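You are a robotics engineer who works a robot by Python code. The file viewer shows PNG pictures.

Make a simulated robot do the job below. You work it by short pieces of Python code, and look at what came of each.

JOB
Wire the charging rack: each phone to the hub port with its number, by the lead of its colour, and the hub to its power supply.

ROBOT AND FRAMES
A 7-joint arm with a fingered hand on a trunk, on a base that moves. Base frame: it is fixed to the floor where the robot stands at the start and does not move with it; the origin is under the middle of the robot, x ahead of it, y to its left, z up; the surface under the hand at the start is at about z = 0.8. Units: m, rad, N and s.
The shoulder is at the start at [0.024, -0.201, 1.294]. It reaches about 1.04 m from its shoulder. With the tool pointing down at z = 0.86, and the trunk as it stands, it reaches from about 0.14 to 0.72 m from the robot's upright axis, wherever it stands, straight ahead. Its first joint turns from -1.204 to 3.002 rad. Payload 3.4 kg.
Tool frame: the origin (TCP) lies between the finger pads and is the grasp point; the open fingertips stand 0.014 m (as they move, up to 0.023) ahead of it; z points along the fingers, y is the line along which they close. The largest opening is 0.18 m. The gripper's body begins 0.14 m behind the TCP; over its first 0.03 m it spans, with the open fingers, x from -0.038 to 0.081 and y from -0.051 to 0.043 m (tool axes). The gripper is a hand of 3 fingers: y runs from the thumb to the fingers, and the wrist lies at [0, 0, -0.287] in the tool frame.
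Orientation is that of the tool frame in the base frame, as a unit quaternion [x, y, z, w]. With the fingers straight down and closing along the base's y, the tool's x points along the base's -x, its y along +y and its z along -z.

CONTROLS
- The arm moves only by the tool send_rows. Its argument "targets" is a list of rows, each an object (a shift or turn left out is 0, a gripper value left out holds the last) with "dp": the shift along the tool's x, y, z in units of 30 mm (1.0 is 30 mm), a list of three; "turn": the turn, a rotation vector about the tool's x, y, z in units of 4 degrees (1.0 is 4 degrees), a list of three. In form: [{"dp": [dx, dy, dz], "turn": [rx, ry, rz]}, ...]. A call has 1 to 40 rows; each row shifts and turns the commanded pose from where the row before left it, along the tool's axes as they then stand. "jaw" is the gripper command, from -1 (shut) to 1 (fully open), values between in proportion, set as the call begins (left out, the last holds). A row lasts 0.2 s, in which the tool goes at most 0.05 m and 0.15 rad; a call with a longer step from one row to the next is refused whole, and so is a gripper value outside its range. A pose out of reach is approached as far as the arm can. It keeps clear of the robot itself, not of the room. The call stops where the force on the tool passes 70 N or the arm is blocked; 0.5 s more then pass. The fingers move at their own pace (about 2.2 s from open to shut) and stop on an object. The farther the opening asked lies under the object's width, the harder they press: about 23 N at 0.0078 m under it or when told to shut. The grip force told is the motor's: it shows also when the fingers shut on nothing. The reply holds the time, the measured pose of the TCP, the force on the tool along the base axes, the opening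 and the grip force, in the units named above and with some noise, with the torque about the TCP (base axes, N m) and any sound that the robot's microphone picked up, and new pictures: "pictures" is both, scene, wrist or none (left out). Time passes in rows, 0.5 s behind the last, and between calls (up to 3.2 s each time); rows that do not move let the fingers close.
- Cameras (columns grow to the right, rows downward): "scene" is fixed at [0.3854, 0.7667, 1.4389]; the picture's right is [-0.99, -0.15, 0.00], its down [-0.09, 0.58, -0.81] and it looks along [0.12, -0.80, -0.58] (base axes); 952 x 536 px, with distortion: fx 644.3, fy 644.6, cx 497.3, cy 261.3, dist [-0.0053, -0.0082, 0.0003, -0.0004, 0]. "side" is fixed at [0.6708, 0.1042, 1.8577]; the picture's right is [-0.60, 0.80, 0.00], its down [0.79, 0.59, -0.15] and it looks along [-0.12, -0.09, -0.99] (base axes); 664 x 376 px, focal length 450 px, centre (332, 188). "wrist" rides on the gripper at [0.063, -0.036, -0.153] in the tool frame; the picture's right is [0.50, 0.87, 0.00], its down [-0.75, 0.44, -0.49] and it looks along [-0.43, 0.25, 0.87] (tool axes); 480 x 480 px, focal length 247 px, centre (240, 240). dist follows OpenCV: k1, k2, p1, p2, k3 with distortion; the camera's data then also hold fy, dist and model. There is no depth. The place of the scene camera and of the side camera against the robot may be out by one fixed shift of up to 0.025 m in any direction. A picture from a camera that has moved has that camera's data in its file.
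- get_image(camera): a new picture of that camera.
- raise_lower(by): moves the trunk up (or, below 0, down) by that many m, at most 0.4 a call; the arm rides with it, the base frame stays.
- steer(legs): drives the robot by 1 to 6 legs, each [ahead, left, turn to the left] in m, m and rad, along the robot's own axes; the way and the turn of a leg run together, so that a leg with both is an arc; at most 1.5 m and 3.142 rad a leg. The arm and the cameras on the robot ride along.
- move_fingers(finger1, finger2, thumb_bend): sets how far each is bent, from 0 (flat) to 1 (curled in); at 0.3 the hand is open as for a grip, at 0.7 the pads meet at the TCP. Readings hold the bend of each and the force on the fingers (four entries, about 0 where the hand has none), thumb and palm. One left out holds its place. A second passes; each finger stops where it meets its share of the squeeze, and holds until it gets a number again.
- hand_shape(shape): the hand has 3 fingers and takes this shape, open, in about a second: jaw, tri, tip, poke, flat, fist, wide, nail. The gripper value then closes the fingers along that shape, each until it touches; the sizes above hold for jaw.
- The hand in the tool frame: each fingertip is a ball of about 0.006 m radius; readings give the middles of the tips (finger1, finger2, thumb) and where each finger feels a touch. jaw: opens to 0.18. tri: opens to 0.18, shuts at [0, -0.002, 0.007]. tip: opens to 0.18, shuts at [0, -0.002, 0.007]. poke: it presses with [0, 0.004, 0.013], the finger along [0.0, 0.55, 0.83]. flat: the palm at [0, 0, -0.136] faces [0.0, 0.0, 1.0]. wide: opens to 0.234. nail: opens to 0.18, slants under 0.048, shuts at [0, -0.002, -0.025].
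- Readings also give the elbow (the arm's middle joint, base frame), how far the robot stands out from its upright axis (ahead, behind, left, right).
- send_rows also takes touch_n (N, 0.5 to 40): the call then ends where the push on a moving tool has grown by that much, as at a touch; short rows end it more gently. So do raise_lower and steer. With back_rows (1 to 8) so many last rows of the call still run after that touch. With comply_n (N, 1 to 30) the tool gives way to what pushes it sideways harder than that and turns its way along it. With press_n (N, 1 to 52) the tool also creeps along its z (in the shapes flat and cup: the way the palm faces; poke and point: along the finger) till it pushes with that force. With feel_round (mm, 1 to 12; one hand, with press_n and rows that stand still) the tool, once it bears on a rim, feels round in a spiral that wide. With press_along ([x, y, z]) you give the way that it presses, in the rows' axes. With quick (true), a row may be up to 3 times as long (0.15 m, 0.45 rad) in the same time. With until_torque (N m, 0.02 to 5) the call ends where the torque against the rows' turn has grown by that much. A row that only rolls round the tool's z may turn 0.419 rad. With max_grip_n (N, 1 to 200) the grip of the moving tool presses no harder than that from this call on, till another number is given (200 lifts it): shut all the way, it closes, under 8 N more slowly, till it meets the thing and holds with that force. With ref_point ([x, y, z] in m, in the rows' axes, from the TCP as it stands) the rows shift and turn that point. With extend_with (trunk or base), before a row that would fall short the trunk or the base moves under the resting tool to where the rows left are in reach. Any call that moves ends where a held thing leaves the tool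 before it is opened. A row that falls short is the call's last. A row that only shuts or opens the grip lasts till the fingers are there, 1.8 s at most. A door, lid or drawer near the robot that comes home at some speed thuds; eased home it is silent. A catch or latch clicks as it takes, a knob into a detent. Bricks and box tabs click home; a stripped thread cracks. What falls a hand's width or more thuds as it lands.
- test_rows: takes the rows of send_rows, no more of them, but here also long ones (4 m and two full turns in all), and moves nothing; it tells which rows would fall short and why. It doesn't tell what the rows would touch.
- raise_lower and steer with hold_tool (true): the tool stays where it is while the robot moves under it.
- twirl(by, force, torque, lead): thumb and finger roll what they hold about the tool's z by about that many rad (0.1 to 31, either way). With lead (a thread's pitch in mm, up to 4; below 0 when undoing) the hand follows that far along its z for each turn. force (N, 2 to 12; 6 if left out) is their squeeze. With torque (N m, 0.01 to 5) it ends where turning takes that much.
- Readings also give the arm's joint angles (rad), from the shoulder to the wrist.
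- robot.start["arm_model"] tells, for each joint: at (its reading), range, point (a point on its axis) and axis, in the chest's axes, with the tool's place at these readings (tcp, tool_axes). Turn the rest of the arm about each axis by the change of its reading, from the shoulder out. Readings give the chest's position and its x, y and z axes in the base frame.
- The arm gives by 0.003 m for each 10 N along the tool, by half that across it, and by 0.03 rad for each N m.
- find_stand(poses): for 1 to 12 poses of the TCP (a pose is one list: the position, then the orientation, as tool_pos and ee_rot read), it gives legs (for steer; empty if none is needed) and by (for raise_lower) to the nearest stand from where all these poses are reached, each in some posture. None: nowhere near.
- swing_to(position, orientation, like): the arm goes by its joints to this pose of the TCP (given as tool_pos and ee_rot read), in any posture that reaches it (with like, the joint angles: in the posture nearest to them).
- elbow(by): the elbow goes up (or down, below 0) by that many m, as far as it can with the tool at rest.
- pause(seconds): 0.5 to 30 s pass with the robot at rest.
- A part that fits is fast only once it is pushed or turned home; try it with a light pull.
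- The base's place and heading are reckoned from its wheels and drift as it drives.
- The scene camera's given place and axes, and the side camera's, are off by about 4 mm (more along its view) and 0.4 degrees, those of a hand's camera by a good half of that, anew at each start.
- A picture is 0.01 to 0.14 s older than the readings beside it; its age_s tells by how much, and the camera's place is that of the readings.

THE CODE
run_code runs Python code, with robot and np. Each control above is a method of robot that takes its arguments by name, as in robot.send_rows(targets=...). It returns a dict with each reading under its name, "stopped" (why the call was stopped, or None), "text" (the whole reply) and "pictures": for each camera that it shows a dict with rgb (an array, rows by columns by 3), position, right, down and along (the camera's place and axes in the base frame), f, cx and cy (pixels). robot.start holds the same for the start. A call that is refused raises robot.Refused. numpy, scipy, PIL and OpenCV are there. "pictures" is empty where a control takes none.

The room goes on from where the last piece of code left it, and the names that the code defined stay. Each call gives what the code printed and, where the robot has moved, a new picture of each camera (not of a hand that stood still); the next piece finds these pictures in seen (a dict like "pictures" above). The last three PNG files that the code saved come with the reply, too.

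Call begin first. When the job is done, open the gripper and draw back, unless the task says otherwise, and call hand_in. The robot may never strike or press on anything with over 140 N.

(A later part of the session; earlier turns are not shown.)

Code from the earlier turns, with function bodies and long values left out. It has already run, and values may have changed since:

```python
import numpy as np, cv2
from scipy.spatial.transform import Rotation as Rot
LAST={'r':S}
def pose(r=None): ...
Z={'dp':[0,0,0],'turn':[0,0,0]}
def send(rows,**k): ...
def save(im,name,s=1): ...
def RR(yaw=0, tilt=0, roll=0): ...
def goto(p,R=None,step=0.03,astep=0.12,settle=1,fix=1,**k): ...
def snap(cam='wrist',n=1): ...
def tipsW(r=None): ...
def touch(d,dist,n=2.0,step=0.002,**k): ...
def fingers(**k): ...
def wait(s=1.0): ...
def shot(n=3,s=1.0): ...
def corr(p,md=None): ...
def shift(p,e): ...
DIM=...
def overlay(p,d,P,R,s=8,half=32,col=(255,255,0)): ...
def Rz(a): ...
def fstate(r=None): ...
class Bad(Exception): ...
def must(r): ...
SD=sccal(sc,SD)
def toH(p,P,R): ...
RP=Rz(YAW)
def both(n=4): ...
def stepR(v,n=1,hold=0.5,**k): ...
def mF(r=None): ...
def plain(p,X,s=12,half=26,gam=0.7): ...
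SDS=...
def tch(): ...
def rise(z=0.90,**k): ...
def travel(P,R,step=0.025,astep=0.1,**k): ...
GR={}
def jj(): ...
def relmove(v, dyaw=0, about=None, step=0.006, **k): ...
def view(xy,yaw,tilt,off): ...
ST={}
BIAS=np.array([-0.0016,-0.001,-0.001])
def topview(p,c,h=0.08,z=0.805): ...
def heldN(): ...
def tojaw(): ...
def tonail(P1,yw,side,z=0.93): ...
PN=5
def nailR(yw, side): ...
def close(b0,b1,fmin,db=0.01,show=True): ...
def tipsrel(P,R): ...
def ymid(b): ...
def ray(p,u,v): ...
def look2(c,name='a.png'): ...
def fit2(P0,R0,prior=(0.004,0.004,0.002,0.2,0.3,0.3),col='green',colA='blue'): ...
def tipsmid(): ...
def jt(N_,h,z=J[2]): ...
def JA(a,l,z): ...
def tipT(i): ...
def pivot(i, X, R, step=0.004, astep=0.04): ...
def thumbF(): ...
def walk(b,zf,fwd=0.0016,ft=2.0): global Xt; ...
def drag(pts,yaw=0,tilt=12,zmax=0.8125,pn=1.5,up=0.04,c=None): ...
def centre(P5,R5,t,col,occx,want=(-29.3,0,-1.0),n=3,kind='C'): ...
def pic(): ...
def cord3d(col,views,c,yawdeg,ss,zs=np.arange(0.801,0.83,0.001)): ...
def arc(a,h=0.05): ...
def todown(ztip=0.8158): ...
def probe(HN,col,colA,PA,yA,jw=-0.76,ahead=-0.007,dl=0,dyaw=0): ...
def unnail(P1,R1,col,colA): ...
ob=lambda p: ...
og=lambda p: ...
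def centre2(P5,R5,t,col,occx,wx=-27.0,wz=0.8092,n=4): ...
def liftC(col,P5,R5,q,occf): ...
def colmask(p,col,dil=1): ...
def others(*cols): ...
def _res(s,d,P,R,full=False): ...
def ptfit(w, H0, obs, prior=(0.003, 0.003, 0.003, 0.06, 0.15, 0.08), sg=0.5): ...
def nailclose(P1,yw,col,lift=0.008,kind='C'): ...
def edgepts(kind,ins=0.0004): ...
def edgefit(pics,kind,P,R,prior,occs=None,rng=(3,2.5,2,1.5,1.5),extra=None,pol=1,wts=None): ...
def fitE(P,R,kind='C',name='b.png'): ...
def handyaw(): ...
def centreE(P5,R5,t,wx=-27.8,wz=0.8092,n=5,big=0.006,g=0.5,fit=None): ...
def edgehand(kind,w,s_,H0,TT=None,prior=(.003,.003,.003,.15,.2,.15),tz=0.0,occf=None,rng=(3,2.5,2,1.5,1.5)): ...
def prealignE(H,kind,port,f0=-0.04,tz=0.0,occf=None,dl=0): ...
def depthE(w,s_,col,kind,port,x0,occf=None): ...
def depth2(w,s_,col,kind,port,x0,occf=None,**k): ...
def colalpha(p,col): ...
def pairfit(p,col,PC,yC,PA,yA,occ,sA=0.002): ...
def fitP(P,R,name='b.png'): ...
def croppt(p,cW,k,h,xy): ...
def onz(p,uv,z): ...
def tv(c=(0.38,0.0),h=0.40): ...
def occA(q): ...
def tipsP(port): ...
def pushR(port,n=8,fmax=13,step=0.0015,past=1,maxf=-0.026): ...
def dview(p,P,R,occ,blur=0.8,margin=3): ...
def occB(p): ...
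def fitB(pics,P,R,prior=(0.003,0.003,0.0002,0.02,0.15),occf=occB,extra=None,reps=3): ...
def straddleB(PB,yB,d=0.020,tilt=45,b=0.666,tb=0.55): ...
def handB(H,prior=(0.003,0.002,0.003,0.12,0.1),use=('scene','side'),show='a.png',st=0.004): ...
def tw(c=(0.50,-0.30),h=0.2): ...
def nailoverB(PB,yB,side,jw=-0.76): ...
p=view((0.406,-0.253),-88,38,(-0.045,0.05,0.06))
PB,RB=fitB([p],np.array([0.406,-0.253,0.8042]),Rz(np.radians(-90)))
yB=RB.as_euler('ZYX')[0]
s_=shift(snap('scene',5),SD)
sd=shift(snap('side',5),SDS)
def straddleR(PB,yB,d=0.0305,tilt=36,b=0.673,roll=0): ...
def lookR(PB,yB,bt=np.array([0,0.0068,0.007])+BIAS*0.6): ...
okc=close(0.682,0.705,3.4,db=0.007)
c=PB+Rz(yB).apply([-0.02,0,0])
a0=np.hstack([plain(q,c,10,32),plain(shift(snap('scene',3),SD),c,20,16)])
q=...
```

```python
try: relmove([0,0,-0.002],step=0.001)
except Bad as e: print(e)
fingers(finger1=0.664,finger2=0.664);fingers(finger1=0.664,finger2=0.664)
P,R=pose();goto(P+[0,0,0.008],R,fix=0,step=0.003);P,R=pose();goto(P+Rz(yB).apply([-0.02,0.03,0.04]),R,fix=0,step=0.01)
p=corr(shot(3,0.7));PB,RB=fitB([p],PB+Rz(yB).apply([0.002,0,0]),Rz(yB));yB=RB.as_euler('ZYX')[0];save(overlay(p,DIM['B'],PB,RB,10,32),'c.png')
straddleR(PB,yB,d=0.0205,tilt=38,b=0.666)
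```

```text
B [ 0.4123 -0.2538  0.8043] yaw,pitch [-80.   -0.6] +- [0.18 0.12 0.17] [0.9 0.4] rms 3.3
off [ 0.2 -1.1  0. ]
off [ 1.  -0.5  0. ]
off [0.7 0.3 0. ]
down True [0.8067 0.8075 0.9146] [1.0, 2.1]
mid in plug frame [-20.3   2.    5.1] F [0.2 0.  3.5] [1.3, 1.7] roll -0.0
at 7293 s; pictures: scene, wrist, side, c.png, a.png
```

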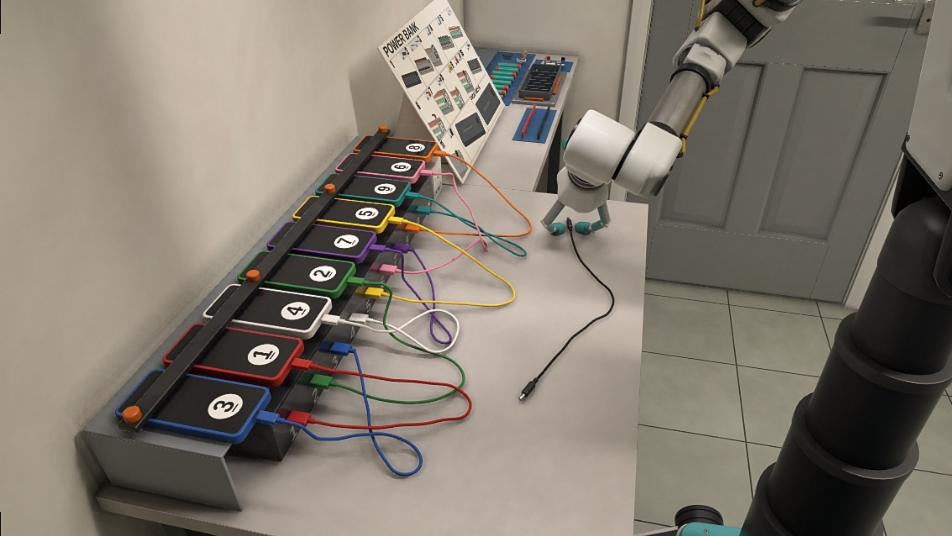

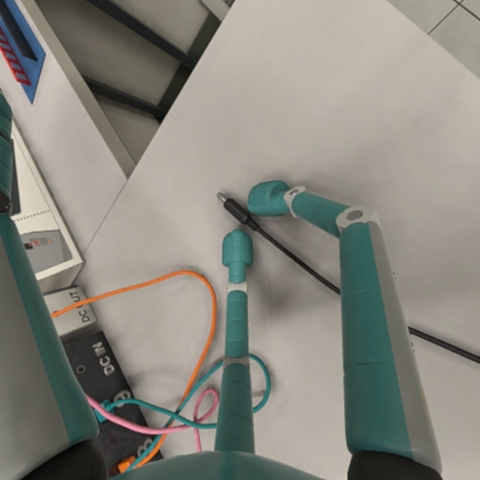

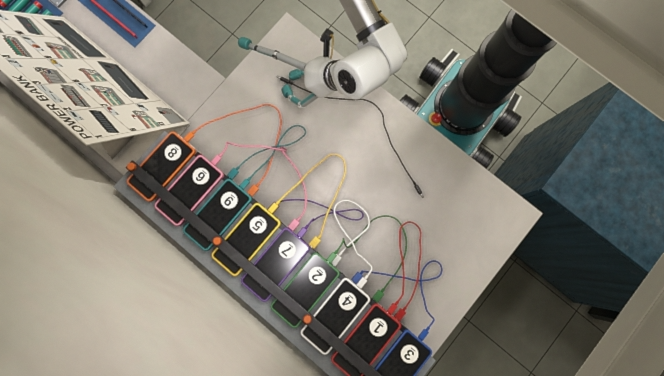

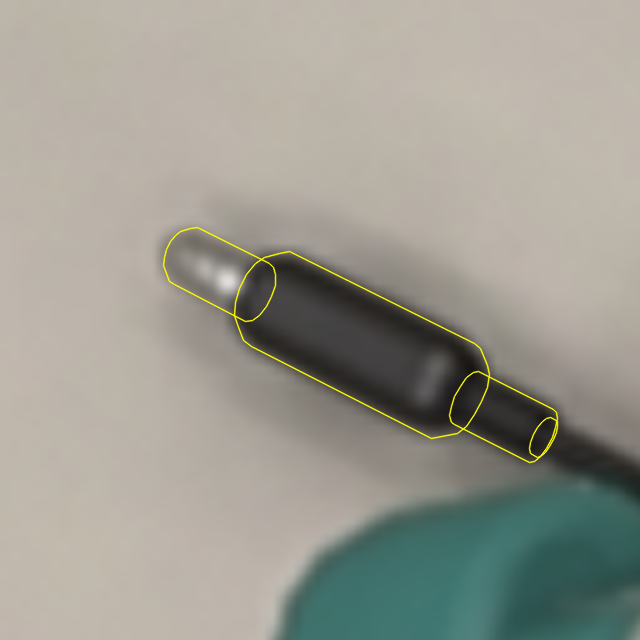

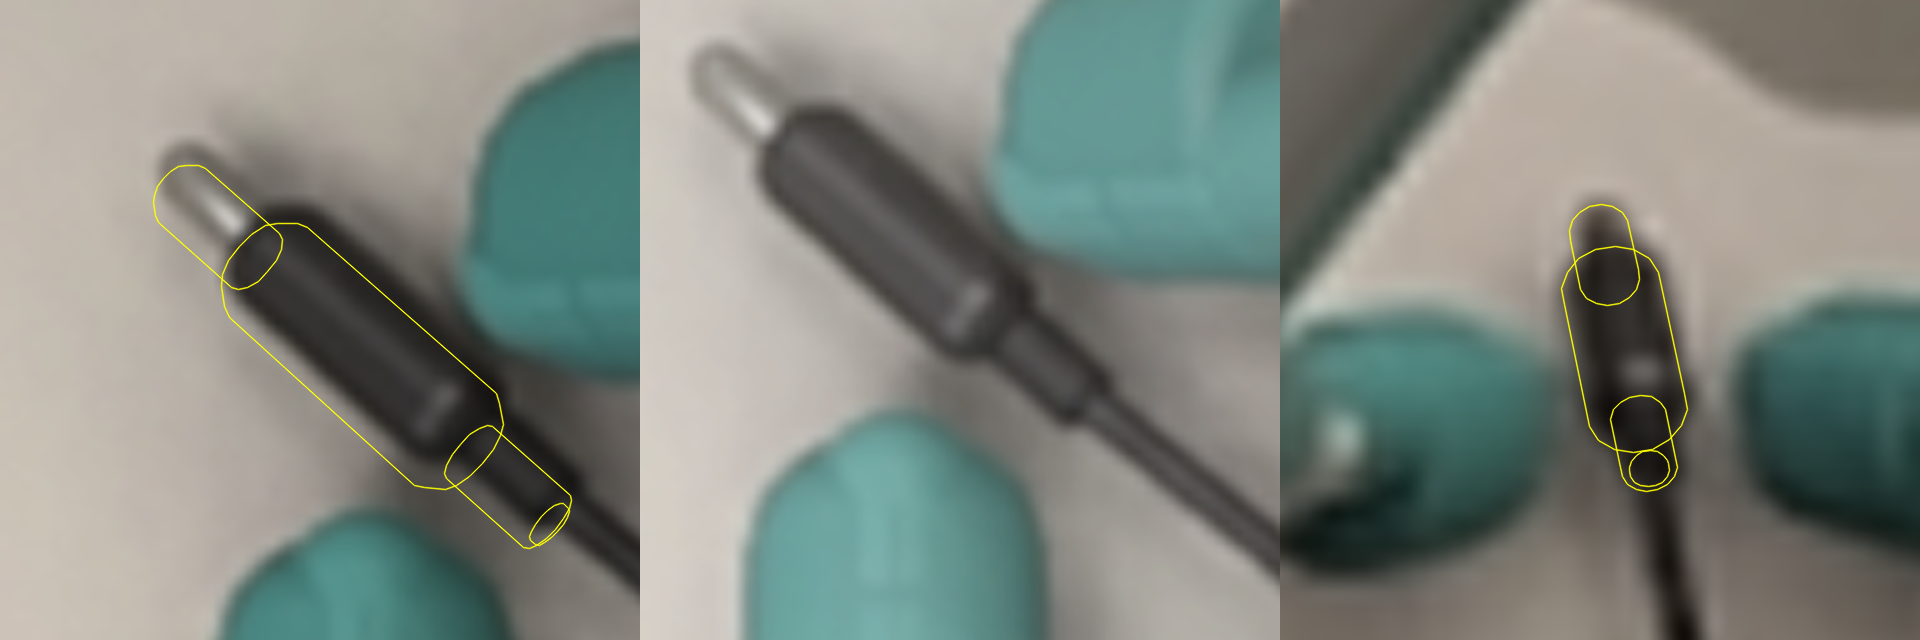

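```python
import time,inspect
print(GR)
ok=close(0.675,0.70,5.5,db=0.007);print(ok);tch()
r=wait(0.5);print(r['force'],r['finger forces'])
w=corr(shot(2,0.6));s_=shift(snap('scene',4),SD)
save(np.hstack([plain(w,PB,8,40),plain(s_,PB,10,32)]),'b.png')
```

```text
{'col': 'black', 'kind': 'B', 'tilt': 38, 'd': 0.018500000000000003, 'strong': True, 'b': 0.7030000000000001}
0.675 [[9.1, 9.0, 5.6], [-12.9, 3.4, 9.1]] [0.3, 0.2] [0.68, 0.66] [0.807  0.8076]
0.682 [[10.5, 10.1, 5.1], [-9.7, 6.0, 6.8]] [2.9, 1.6] [0.67, 0.68] [0.807  0.8082]
0.689 [[8.6, 11.2, 5.3], [-7.9, 2.9, 7.6]] [5.6, 1.2] [0.67, 0.69] [0.8081 0.8113]
0.696 [[6.6, 5.0, 8.3], [-7.9, -3.4, 7.3]] [2.2, 4.6] [0.69, 0.7] [0.8094 0.8153]
False
   touch [[5.0, 3.9, 11.1], [-5.1, 9.0, 10.4]] below centre [ 1.6 10. ] tip z [0.8174 0.8072]
[-2.5, -2.2, 9.0] [9.8, 0.1, 0.0, 0.1, 0.1, 0.0]
at 7301 s; pictures: scene, wrist, side, b.png
```

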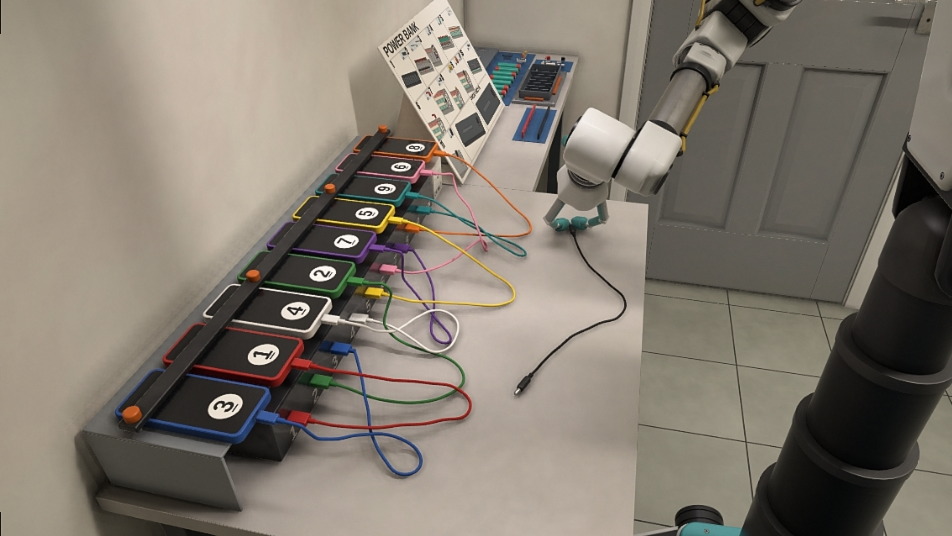

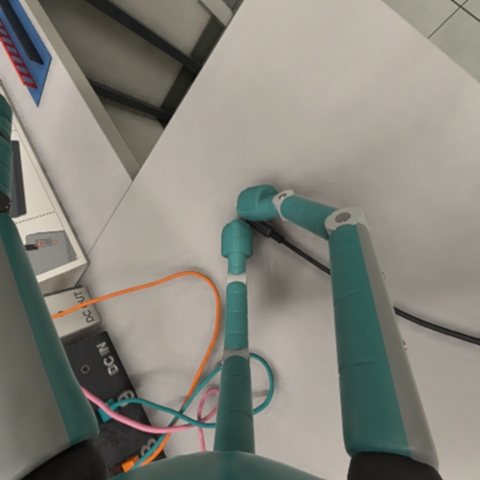

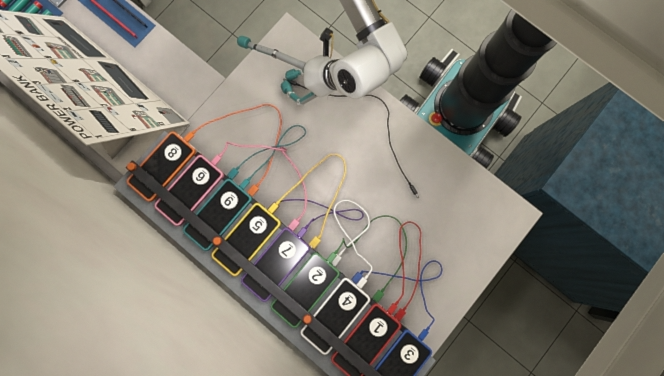

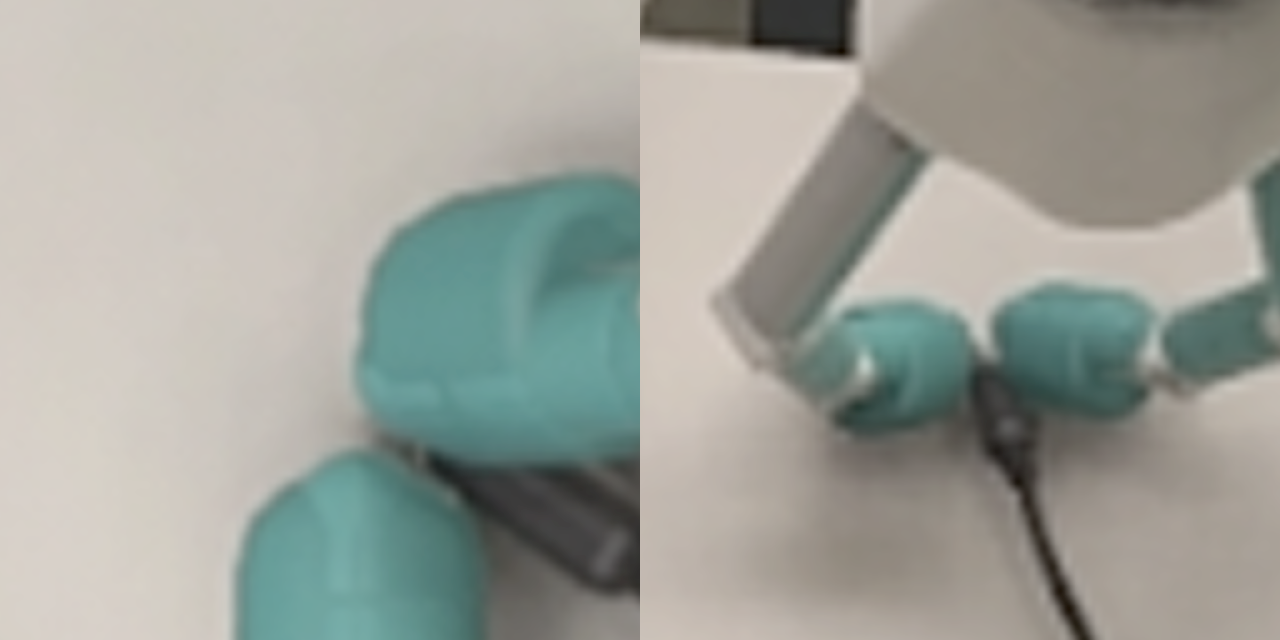

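```python
fingers(finger1=0.66,finger2=0.66);r=wait(0.5);print(r['force'],r['finger forces'],tipsW().round(4))
rise(0.03)
import types
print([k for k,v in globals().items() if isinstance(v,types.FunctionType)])
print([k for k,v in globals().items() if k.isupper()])
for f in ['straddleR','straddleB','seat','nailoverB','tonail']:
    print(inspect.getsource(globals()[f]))
```

```text
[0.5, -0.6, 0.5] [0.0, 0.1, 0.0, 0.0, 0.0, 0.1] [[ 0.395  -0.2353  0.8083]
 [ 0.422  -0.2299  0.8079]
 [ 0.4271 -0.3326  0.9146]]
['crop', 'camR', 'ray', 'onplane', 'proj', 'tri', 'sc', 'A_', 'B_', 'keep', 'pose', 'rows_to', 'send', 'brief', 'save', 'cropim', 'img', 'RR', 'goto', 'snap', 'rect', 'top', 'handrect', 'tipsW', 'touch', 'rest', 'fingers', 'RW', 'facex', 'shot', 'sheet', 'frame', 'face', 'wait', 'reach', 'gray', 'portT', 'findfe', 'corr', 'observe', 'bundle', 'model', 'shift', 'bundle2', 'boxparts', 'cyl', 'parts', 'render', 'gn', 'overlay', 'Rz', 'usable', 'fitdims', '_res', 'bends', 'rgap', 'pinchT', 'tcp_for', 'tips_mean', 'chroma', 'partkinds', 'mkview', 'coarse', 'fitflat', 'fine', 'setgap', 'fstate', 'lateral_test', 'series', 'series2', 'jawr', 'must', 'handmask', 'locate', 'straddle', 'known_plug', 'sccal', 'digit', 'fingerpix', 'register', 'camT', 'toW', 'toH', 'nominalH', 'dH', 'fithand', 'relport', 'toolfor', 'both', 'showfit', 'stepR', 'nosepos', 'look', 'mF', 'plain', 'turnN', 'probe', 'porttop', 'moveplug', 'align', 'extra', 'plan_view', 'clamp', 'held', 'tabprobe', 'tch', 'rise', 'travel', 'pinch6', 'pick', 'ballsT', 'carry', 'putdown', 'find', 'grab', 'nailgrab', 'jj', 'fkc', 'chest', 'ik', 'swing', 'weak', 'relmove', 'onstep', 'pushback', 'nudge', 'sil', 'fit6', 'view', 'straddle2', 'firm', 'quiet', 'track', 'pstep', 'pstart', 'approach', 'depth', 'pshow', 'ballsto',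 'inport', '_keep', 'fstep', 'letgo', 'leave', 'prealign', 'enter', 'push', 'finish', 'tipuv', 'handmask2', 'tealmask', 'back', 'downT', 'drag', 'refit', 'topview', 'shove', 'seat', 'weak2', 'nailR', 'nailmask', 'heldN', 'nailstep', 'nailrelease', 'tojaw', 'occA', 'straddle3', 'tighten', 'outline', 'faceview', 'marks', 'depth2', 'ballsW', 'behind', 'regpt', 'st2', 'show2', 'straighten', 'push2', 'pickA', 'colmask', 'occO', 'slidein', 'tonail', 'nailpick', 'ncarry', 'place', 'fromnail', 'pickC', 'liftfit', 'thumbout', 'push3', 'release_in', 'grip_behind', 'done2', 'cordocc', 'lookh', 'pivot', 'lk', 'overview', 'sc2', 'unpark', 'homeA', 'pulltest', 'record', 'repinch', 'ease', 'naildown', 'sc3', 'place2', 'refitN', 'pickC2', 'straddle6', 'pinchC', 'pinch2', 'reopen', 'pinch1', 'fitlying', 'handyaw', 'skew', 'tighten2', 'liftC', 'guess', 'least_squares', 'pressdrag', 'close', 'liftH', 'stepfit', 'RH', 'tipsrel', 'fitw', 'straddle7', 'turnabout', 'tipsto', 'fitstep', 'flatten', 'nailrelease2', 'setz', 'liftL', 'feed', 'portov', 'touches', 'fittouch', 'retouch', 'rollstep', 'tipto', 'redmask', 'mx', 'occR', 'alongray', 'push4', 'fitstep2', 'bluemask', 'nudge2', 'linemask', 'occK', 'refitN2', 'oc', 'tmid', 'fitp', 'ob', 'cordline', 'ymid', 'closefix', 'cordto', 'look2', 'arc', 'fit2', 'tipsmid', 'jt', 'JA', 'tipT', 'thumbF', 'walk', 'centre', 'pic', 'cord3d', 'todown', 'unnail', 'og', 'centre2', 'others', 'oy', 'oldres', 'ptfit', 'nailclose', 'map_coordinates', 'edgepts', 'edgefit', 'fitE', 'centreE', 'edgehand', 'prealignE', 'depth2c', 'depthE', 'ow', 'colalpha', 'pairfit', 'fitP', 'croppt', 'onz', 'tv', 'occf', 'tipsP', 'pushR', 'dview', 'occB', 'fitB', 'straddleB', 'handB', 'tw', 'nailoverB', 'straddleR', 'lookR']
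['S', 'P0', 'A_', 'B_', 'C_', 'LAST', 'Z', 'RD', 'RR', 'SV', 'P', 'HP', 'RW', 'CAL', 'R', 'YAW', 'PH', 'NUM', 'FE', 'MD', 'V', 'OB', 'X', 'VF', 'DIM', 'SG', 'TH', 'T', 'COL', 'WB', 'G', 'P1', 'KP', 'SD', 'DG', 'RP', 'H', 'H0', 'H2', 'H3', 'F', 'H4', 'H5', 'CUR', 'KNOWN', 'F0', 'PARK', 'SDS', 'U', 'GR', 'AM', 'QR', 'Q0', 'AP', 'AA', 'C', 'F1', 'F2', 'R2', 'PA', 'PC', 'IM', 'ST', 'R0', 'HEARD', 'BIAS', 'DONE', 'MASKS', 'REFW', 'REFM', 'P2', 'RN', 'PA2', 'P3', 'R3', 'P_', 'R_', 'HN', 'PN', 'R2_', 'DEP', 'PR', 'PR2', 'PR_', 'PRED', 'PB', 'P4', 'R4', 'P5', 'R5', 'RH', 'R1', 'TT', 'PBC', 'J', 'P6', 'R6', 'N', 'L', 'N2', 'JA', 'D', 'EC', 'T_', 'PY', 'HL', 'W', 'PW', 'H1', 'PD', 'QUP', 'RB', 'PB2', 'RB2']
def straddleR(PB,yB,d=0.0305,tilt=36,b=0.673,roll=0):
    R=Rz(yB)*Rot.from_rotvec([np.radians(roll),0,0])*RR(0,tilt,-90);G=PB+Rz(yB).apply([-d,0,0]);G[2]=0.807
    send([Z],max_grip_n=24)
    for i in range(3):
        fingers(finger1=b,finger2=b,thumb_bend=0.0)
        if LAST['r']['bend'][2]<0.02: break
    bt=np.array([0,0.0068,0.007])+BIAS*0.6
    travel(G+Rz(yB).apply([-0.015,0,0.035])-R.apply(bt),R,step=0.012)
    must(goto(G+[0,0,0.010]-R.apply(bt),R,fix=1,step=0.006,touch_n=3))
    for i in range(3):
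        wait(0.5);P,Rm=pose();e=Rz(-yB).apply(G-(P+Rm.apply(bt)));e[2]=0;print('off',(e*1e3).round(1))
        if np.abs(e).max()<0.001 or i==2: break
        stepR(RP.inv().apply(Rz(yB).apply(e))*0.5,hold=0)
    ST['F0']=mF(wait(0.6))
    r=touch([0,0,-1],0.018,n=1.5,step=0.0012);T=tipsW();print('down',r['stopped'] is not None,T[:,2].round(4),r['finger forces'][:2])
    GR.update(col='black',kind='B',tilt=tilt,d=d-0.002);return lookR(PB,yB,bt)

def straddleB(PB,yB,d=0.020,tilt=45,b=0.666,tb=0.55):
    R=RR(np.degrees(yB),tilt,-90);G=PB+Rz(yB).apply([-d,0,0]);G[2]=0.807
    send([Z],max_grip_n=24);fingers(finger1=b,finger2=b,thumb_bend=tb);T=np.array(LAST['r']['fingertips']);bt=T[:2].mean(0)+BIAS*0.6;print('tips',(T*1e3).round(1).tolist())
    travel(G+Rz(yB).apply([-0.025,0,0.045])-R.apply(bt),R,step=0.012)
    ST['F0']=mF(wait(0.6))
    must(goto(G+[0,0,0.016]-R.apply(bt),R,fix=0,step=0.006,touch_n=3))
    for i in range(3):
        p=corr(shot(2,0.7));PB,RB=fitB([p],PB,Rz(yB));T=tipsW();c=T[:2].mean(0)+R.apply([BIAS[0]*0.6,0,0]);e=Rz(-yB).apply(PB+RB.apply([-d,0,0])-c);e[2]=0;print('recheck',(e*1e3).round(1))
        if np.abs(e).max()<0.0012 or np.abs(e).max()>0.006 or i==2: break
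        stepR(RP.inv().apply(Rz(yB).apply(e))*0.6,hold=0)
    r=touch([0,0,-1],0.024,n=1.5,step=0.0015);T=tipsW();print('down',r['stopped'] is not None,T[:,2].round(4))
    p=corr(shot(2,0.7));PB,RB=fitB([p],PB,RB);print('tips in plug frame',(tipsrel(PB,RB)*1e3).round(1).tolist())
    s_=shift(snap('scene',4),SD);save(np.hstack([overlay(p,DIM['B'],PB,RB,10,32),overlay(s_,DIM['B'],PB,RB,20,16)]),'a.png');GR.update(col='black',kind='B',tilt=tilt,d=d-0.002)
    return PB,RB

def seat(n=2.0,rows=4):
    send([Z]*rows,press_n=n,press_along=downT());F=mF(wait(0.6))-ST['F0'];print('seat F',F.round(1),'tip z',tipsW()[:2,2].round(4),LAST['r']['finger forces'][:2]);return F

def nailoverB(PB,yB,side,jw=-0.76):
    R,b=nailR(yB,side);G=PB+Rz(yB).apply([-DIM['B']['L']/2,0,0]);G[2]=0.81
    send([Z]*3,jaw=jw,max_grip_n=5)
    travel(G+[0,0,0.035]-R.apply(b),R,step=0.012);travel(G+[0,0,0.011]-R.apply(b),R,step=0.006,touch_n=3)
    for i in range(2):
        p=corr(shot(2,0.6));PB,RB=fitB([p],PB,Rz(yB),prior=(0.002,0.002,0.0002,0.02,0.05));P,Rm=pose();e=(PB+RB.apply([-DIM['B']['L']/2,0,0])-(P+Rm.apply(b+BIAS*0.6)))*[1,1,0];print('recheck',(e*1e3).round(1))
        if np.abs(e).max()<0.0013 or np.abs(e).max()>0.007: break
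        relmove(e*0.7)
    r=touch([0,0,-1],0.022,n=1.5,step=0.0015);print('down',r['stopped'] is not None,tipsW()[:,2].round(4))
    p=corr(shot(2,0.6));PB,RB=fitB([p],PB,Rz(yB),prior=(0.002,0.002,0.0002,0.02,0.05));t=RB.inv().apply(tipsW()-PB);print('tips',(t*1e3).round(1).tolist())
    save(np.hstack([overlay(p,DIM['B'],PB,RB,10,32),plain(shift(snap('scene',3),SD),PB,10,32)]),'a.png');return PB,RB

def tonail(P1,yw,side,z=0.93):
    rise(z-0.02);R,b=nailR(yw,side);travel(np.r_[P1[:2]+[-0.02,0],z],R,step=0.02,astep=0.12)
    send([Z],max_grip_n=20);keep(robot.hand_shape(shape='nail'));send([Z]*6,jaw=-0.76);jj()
at 7302 s; pictures: scene, wrist, side
```

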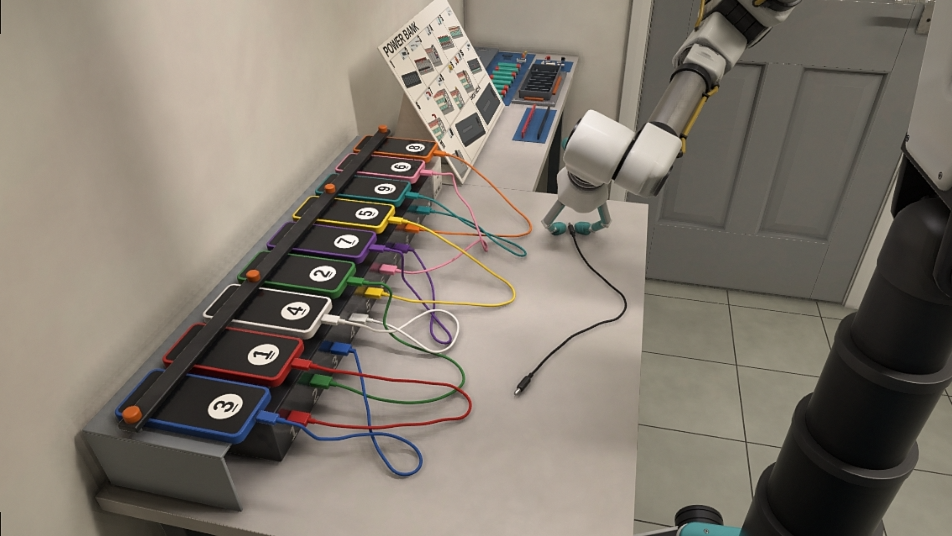

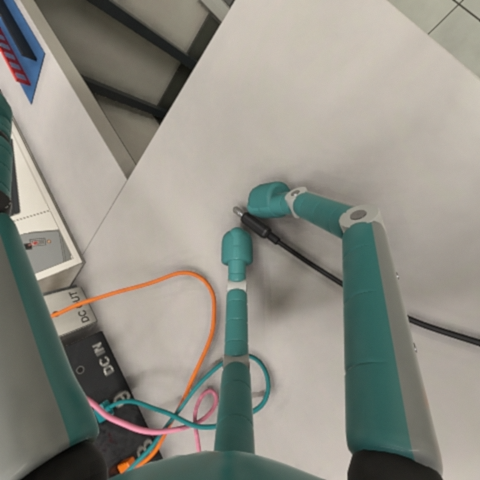

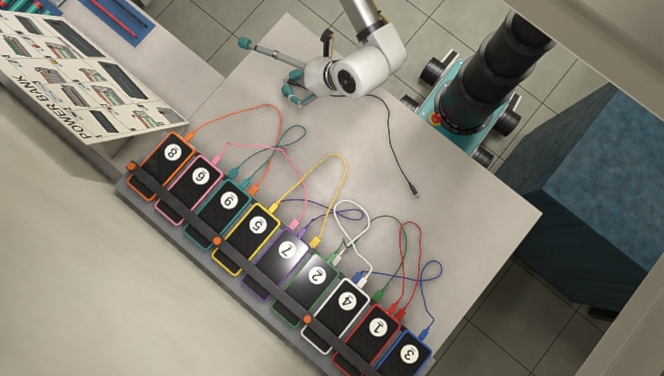

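```python
w=corr(shot(2,0.6));s_=shift(snap('scene',4),SD)
c=tipsW()[:2].mean(0)
save(np.hstack([plain(w,c,8,40),plain(s_,c,10,32)]),'b.png');print(c)
```

```text
[ 0.4085 -0.2327  0.8081]
at 7303 s; pictures: scene, wrist, side, b.png
```

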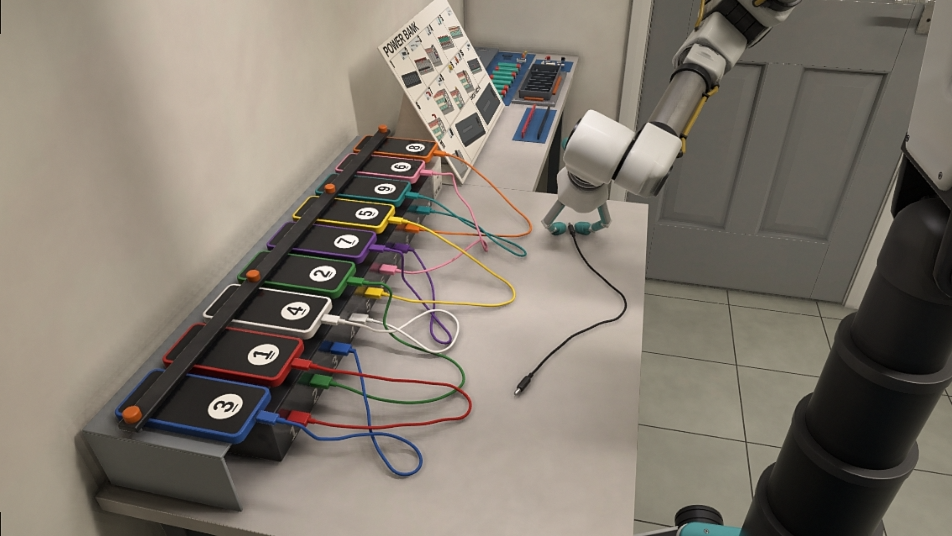

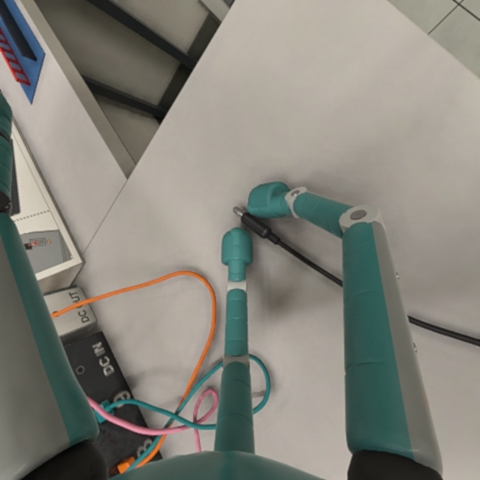

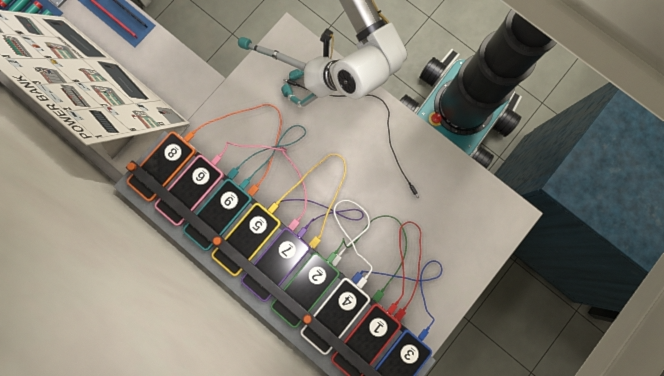

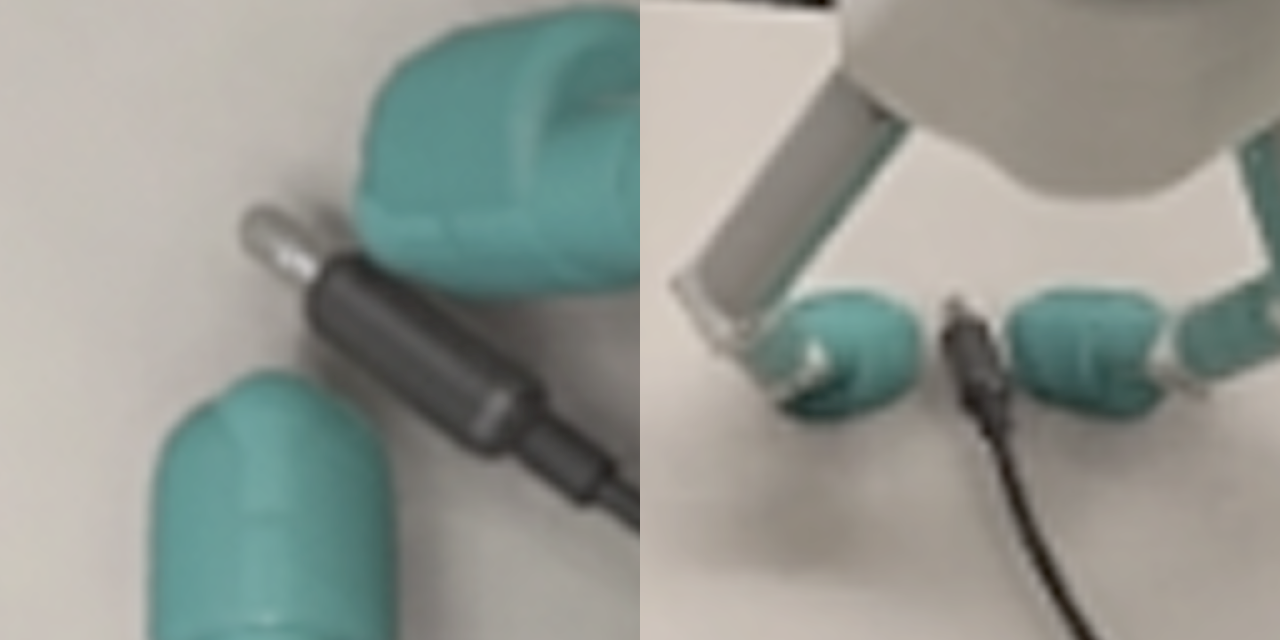

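```python
relmove(np.array([0,0,0.02]),step=0.005)
PB=np.array([0.410,-0.241,0.8043])
p=view(PB[:2],-80,38,(-0.045,0.05,0.06))
PB,RB=fitB([p],PB,Rz(yB));yB=RB.as_euler('ZYX')[0]
s_=shift(snap('scene',4),SD);sd=shift(snap('side',4),SDS)
c=np.array([0.49,-0.19,0.803])
save(np.hstack([overlay(p,DIM['B'],PB,RB,10,32),plain(p,c,4,80),plain(s_,c,5,64)]),'a.png')
```

```text
B [ 0.4079 -0.2366  0.8044] yaw,pitch [-75.5  -0.2] +- [0.15 0.09 0.15] [0.9 0.3] rms 3.1
at 7307 s; pictures: scene, wrist, side, a.png
```

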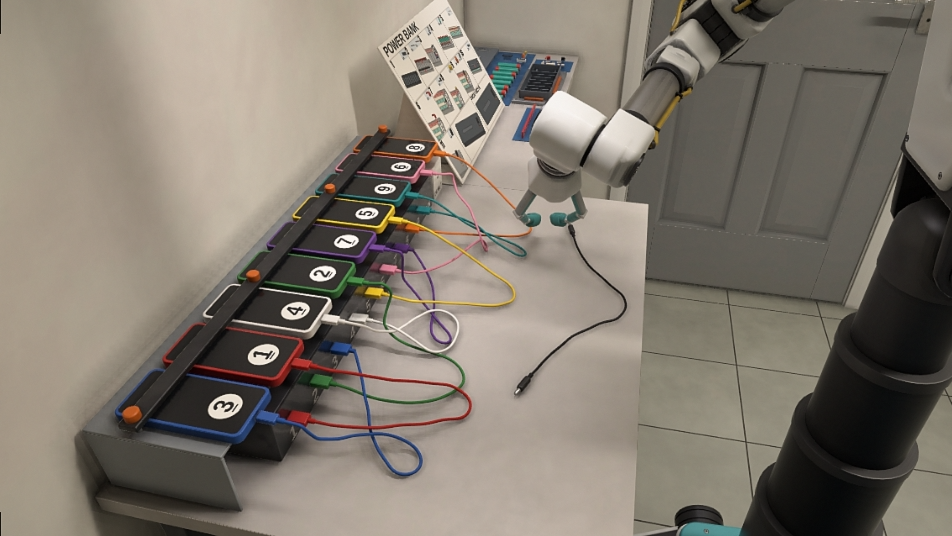

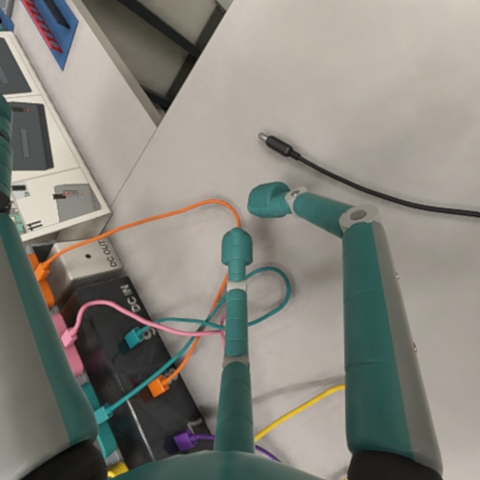

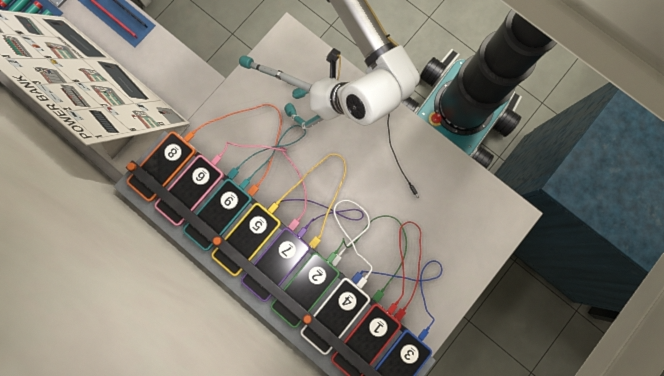

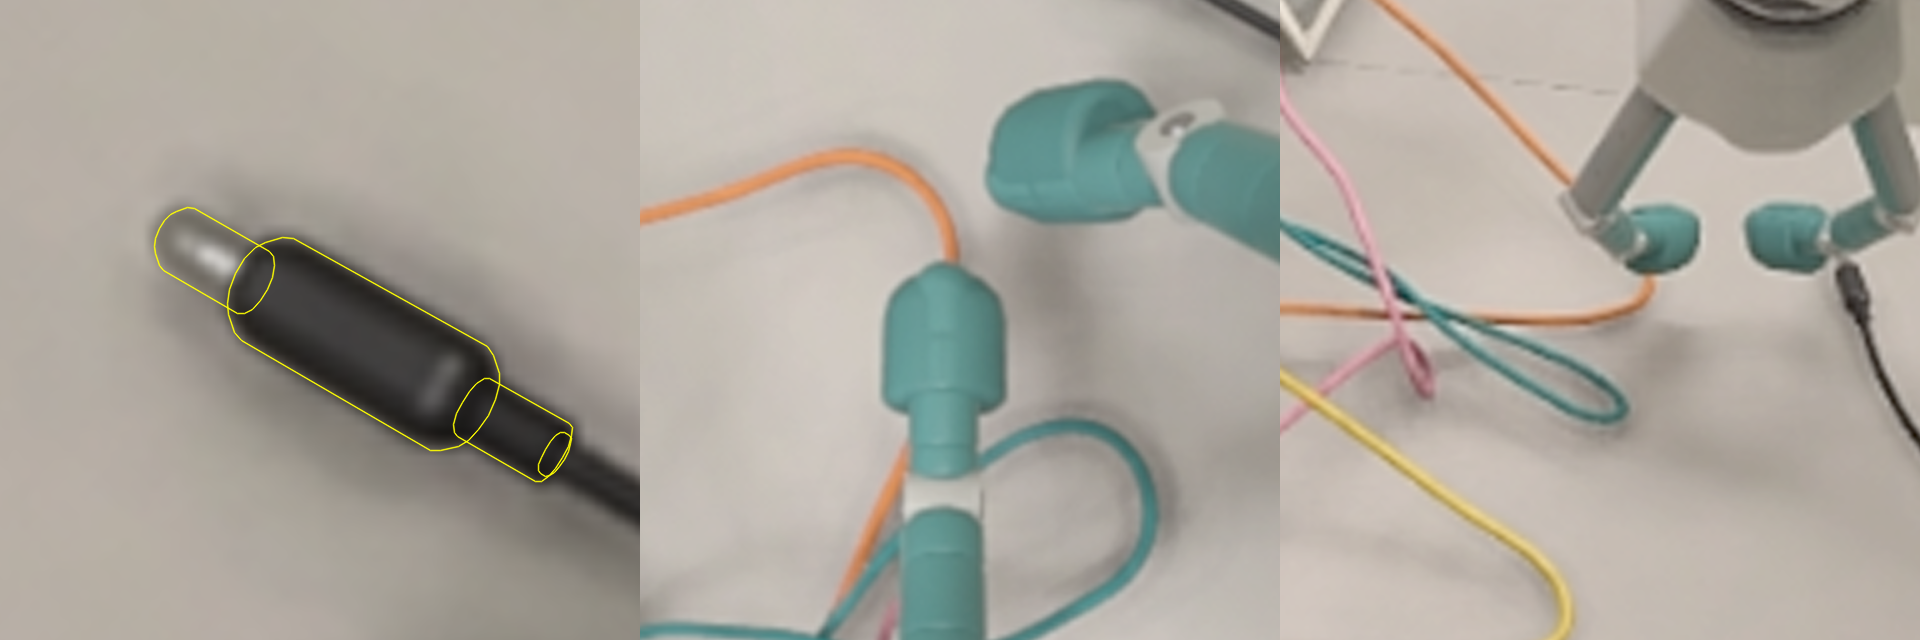

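```python
t0=time.time()
PBf,yBf=PB.copy(),yB
p=view([0.48,-0.21],-30,20,(-0.06,0.0,0.075));im1=topview(p,[0.49,-0.205],0.10,0.8015)
tonail(PB,yB,1,z=0.91)
R,b=nailR(yB,1);G=PB+Rz(yB).apply([-DIM['B']['L']/2,0,0]);G[2]=0.81
send([Z]*3,jaw=-0.76,max_grip_n=5)
travel(G+[0,0,0.035]-R.apply(b),R,step=0.012);travel(G+[0,0,0.011]-R.apply(b+BIAS*0.6),R,step=0.006,touch_n=3)
for i in range(2):
    wait(0.5);P,Rm=pose();e=(G-(P+Rm.apply(b+BIAS*0.6)))*[1,1,0];print('off',(e*1e3).round(1))
    if np.abs(e).max()<0.0012: break
    relmove(e*0.7)
r=touch([0,0,-1],0.022,n=1.5,step=0.0015);print('down',r['stopped'] is not None,tipsW()[:,2].round(4))
p=corr(shot(2,0.6));print('tips',(tipsrel(PB,Rz(yB))*1e3).round(1).tolist())
save(np.hstack([im1,overlay(p,DIM['B'],PB,Rz(yB),10,32),plain(shift(snap('scene',3),SD),PB,10,32)]),'a.png');print(time.time()-t0)
```

```text
q [0.64, 1.46, -1.16, 2.27, 1.14, -1.25, -0.44] elbow [0.1, -0.42, 1.33]
off [-0.  1. -0.]
down True [0.8064 0.8064 0.8076]
tips [[-25.6, -11.6, 2.9], [-11.2, 13.5, 2.9]]
23.079047679901123
at 7326 s; pictures: scene, wrist, side, a.png
```

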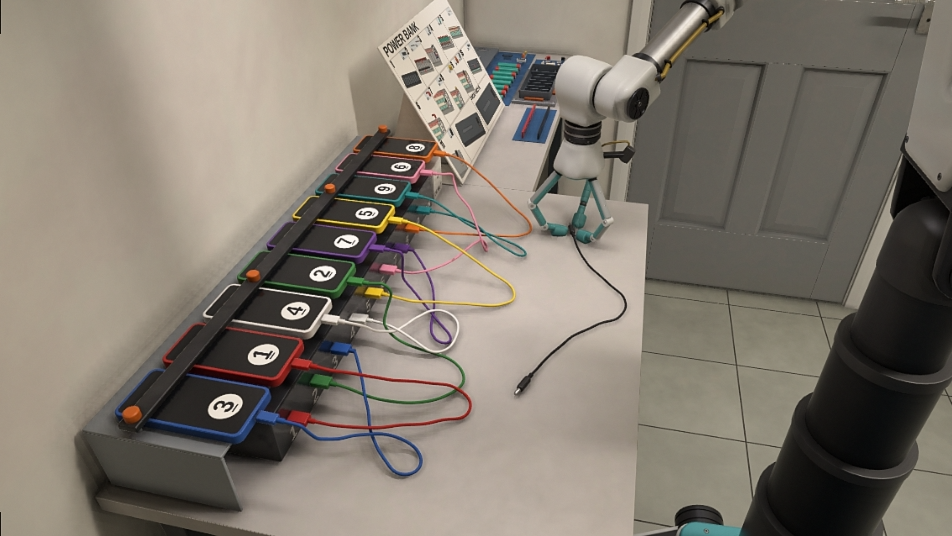

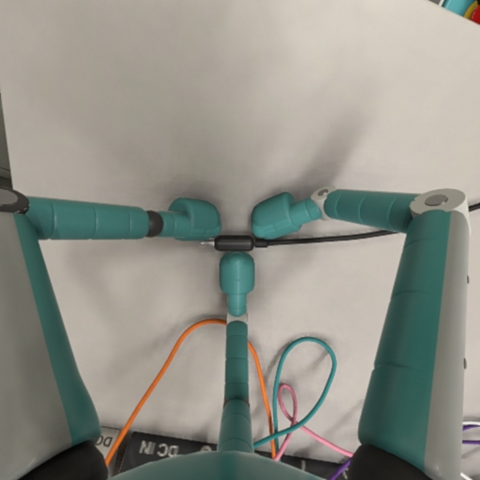

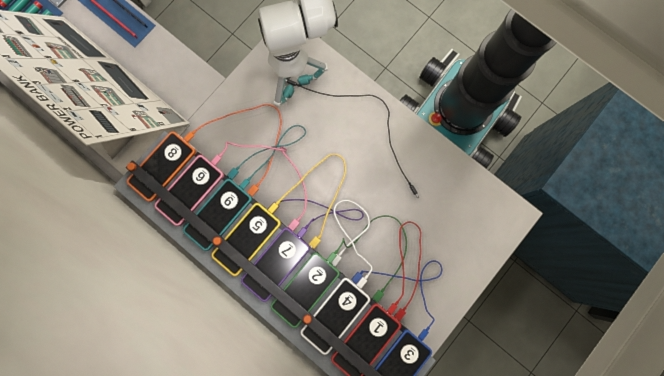

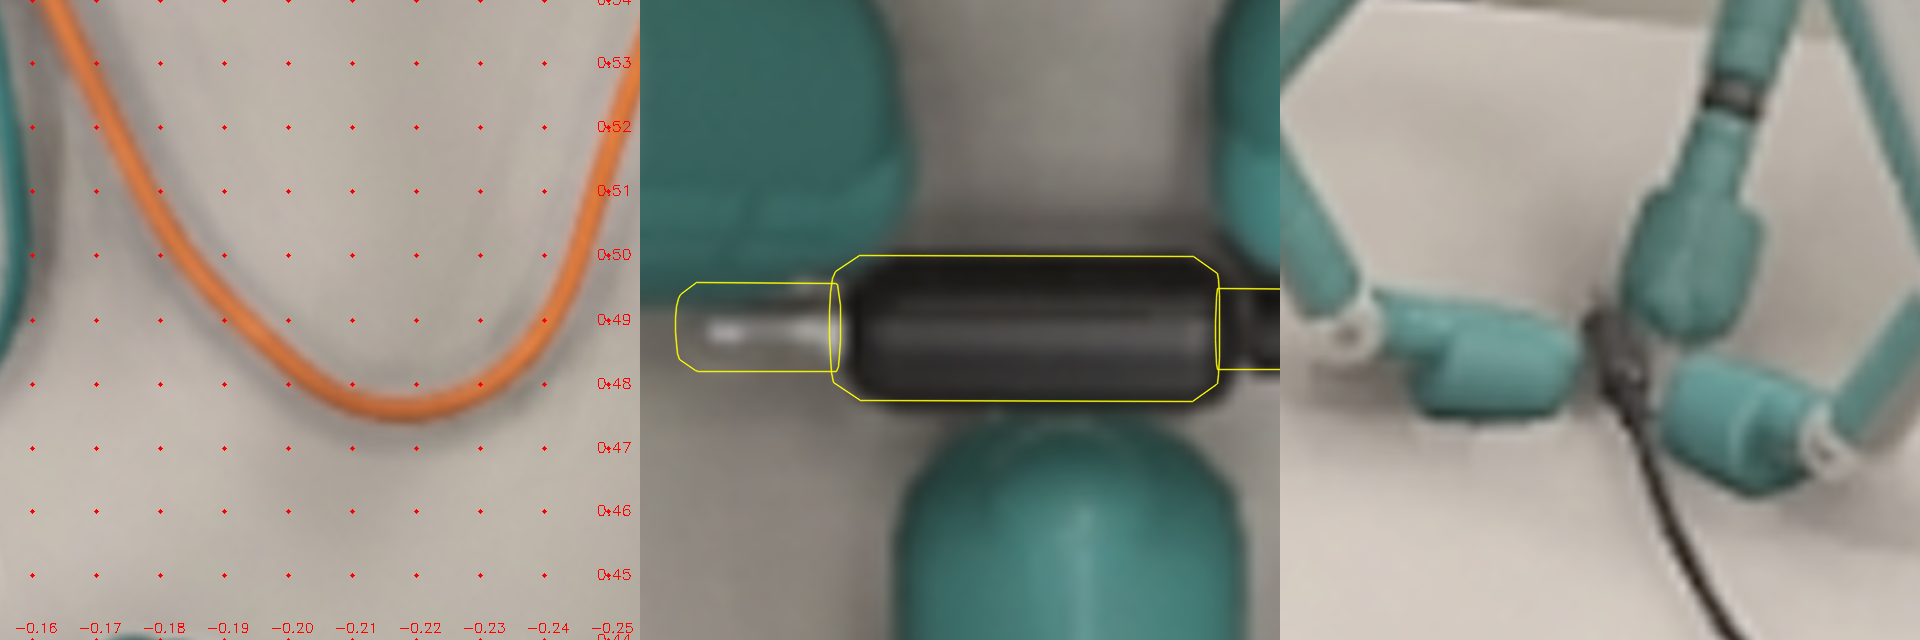

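```python
send([Z]*3,press_n=PN);send([Z]*6,jaw=-1,max_grip_n=5,press_n=PN);fstate()
relmove(np.array([0,0,0.014]),step=0.004);fstate();heldN()
w,s_=both();print(tipsW().round(4))
P0=PB+[0,0,tipsW()[:,2].mean()-0.8064]
P_,R_=fitB([w,s_],P0,Rz(yB),prior=(0.002,0.002,0.002,0.05,0.08))
HN=toH(w,P_,R_)
save(np.hstack([overlay(w,DIM['B'],P_,R_,10,32),overlay(s_,DIM['B'],P_,R_,20,16)]),'a.png')
```

```text
tips [[9.3, 4.8, -26.2], [-10.9, 6.1, -25.5], [-0.2, -10.1, -25.8]] f 3.0 7.8 3.5 g 6.2 w 0.0117 F [0.0, -1.11, 4.07] z 0.7801
tips [[8.8, 2.9, -25.3], [-11.2, 7.3, -25.4], [-0.3, -9.8, -26.7]] f 2.6 5.0 2.2 g 5.0 w 0.0109 F [-0.2, -0.1, 0.0] z 0.7922
no rack features
[[ 0.3926 -0.2219  0.8176]
 [ 0.4131 -0.2229  0.8177]
 [ 0.398  -0.2365  0.8191]]
B [ 0.4084 -0.2345  0.8167] yaw,pitch [-75.6  -4.4] +- [0.48 0.96 1.29] [3.4 2.4] rms 10.2
at 7331 s; pictures: scene, wrist, side, a.png
```

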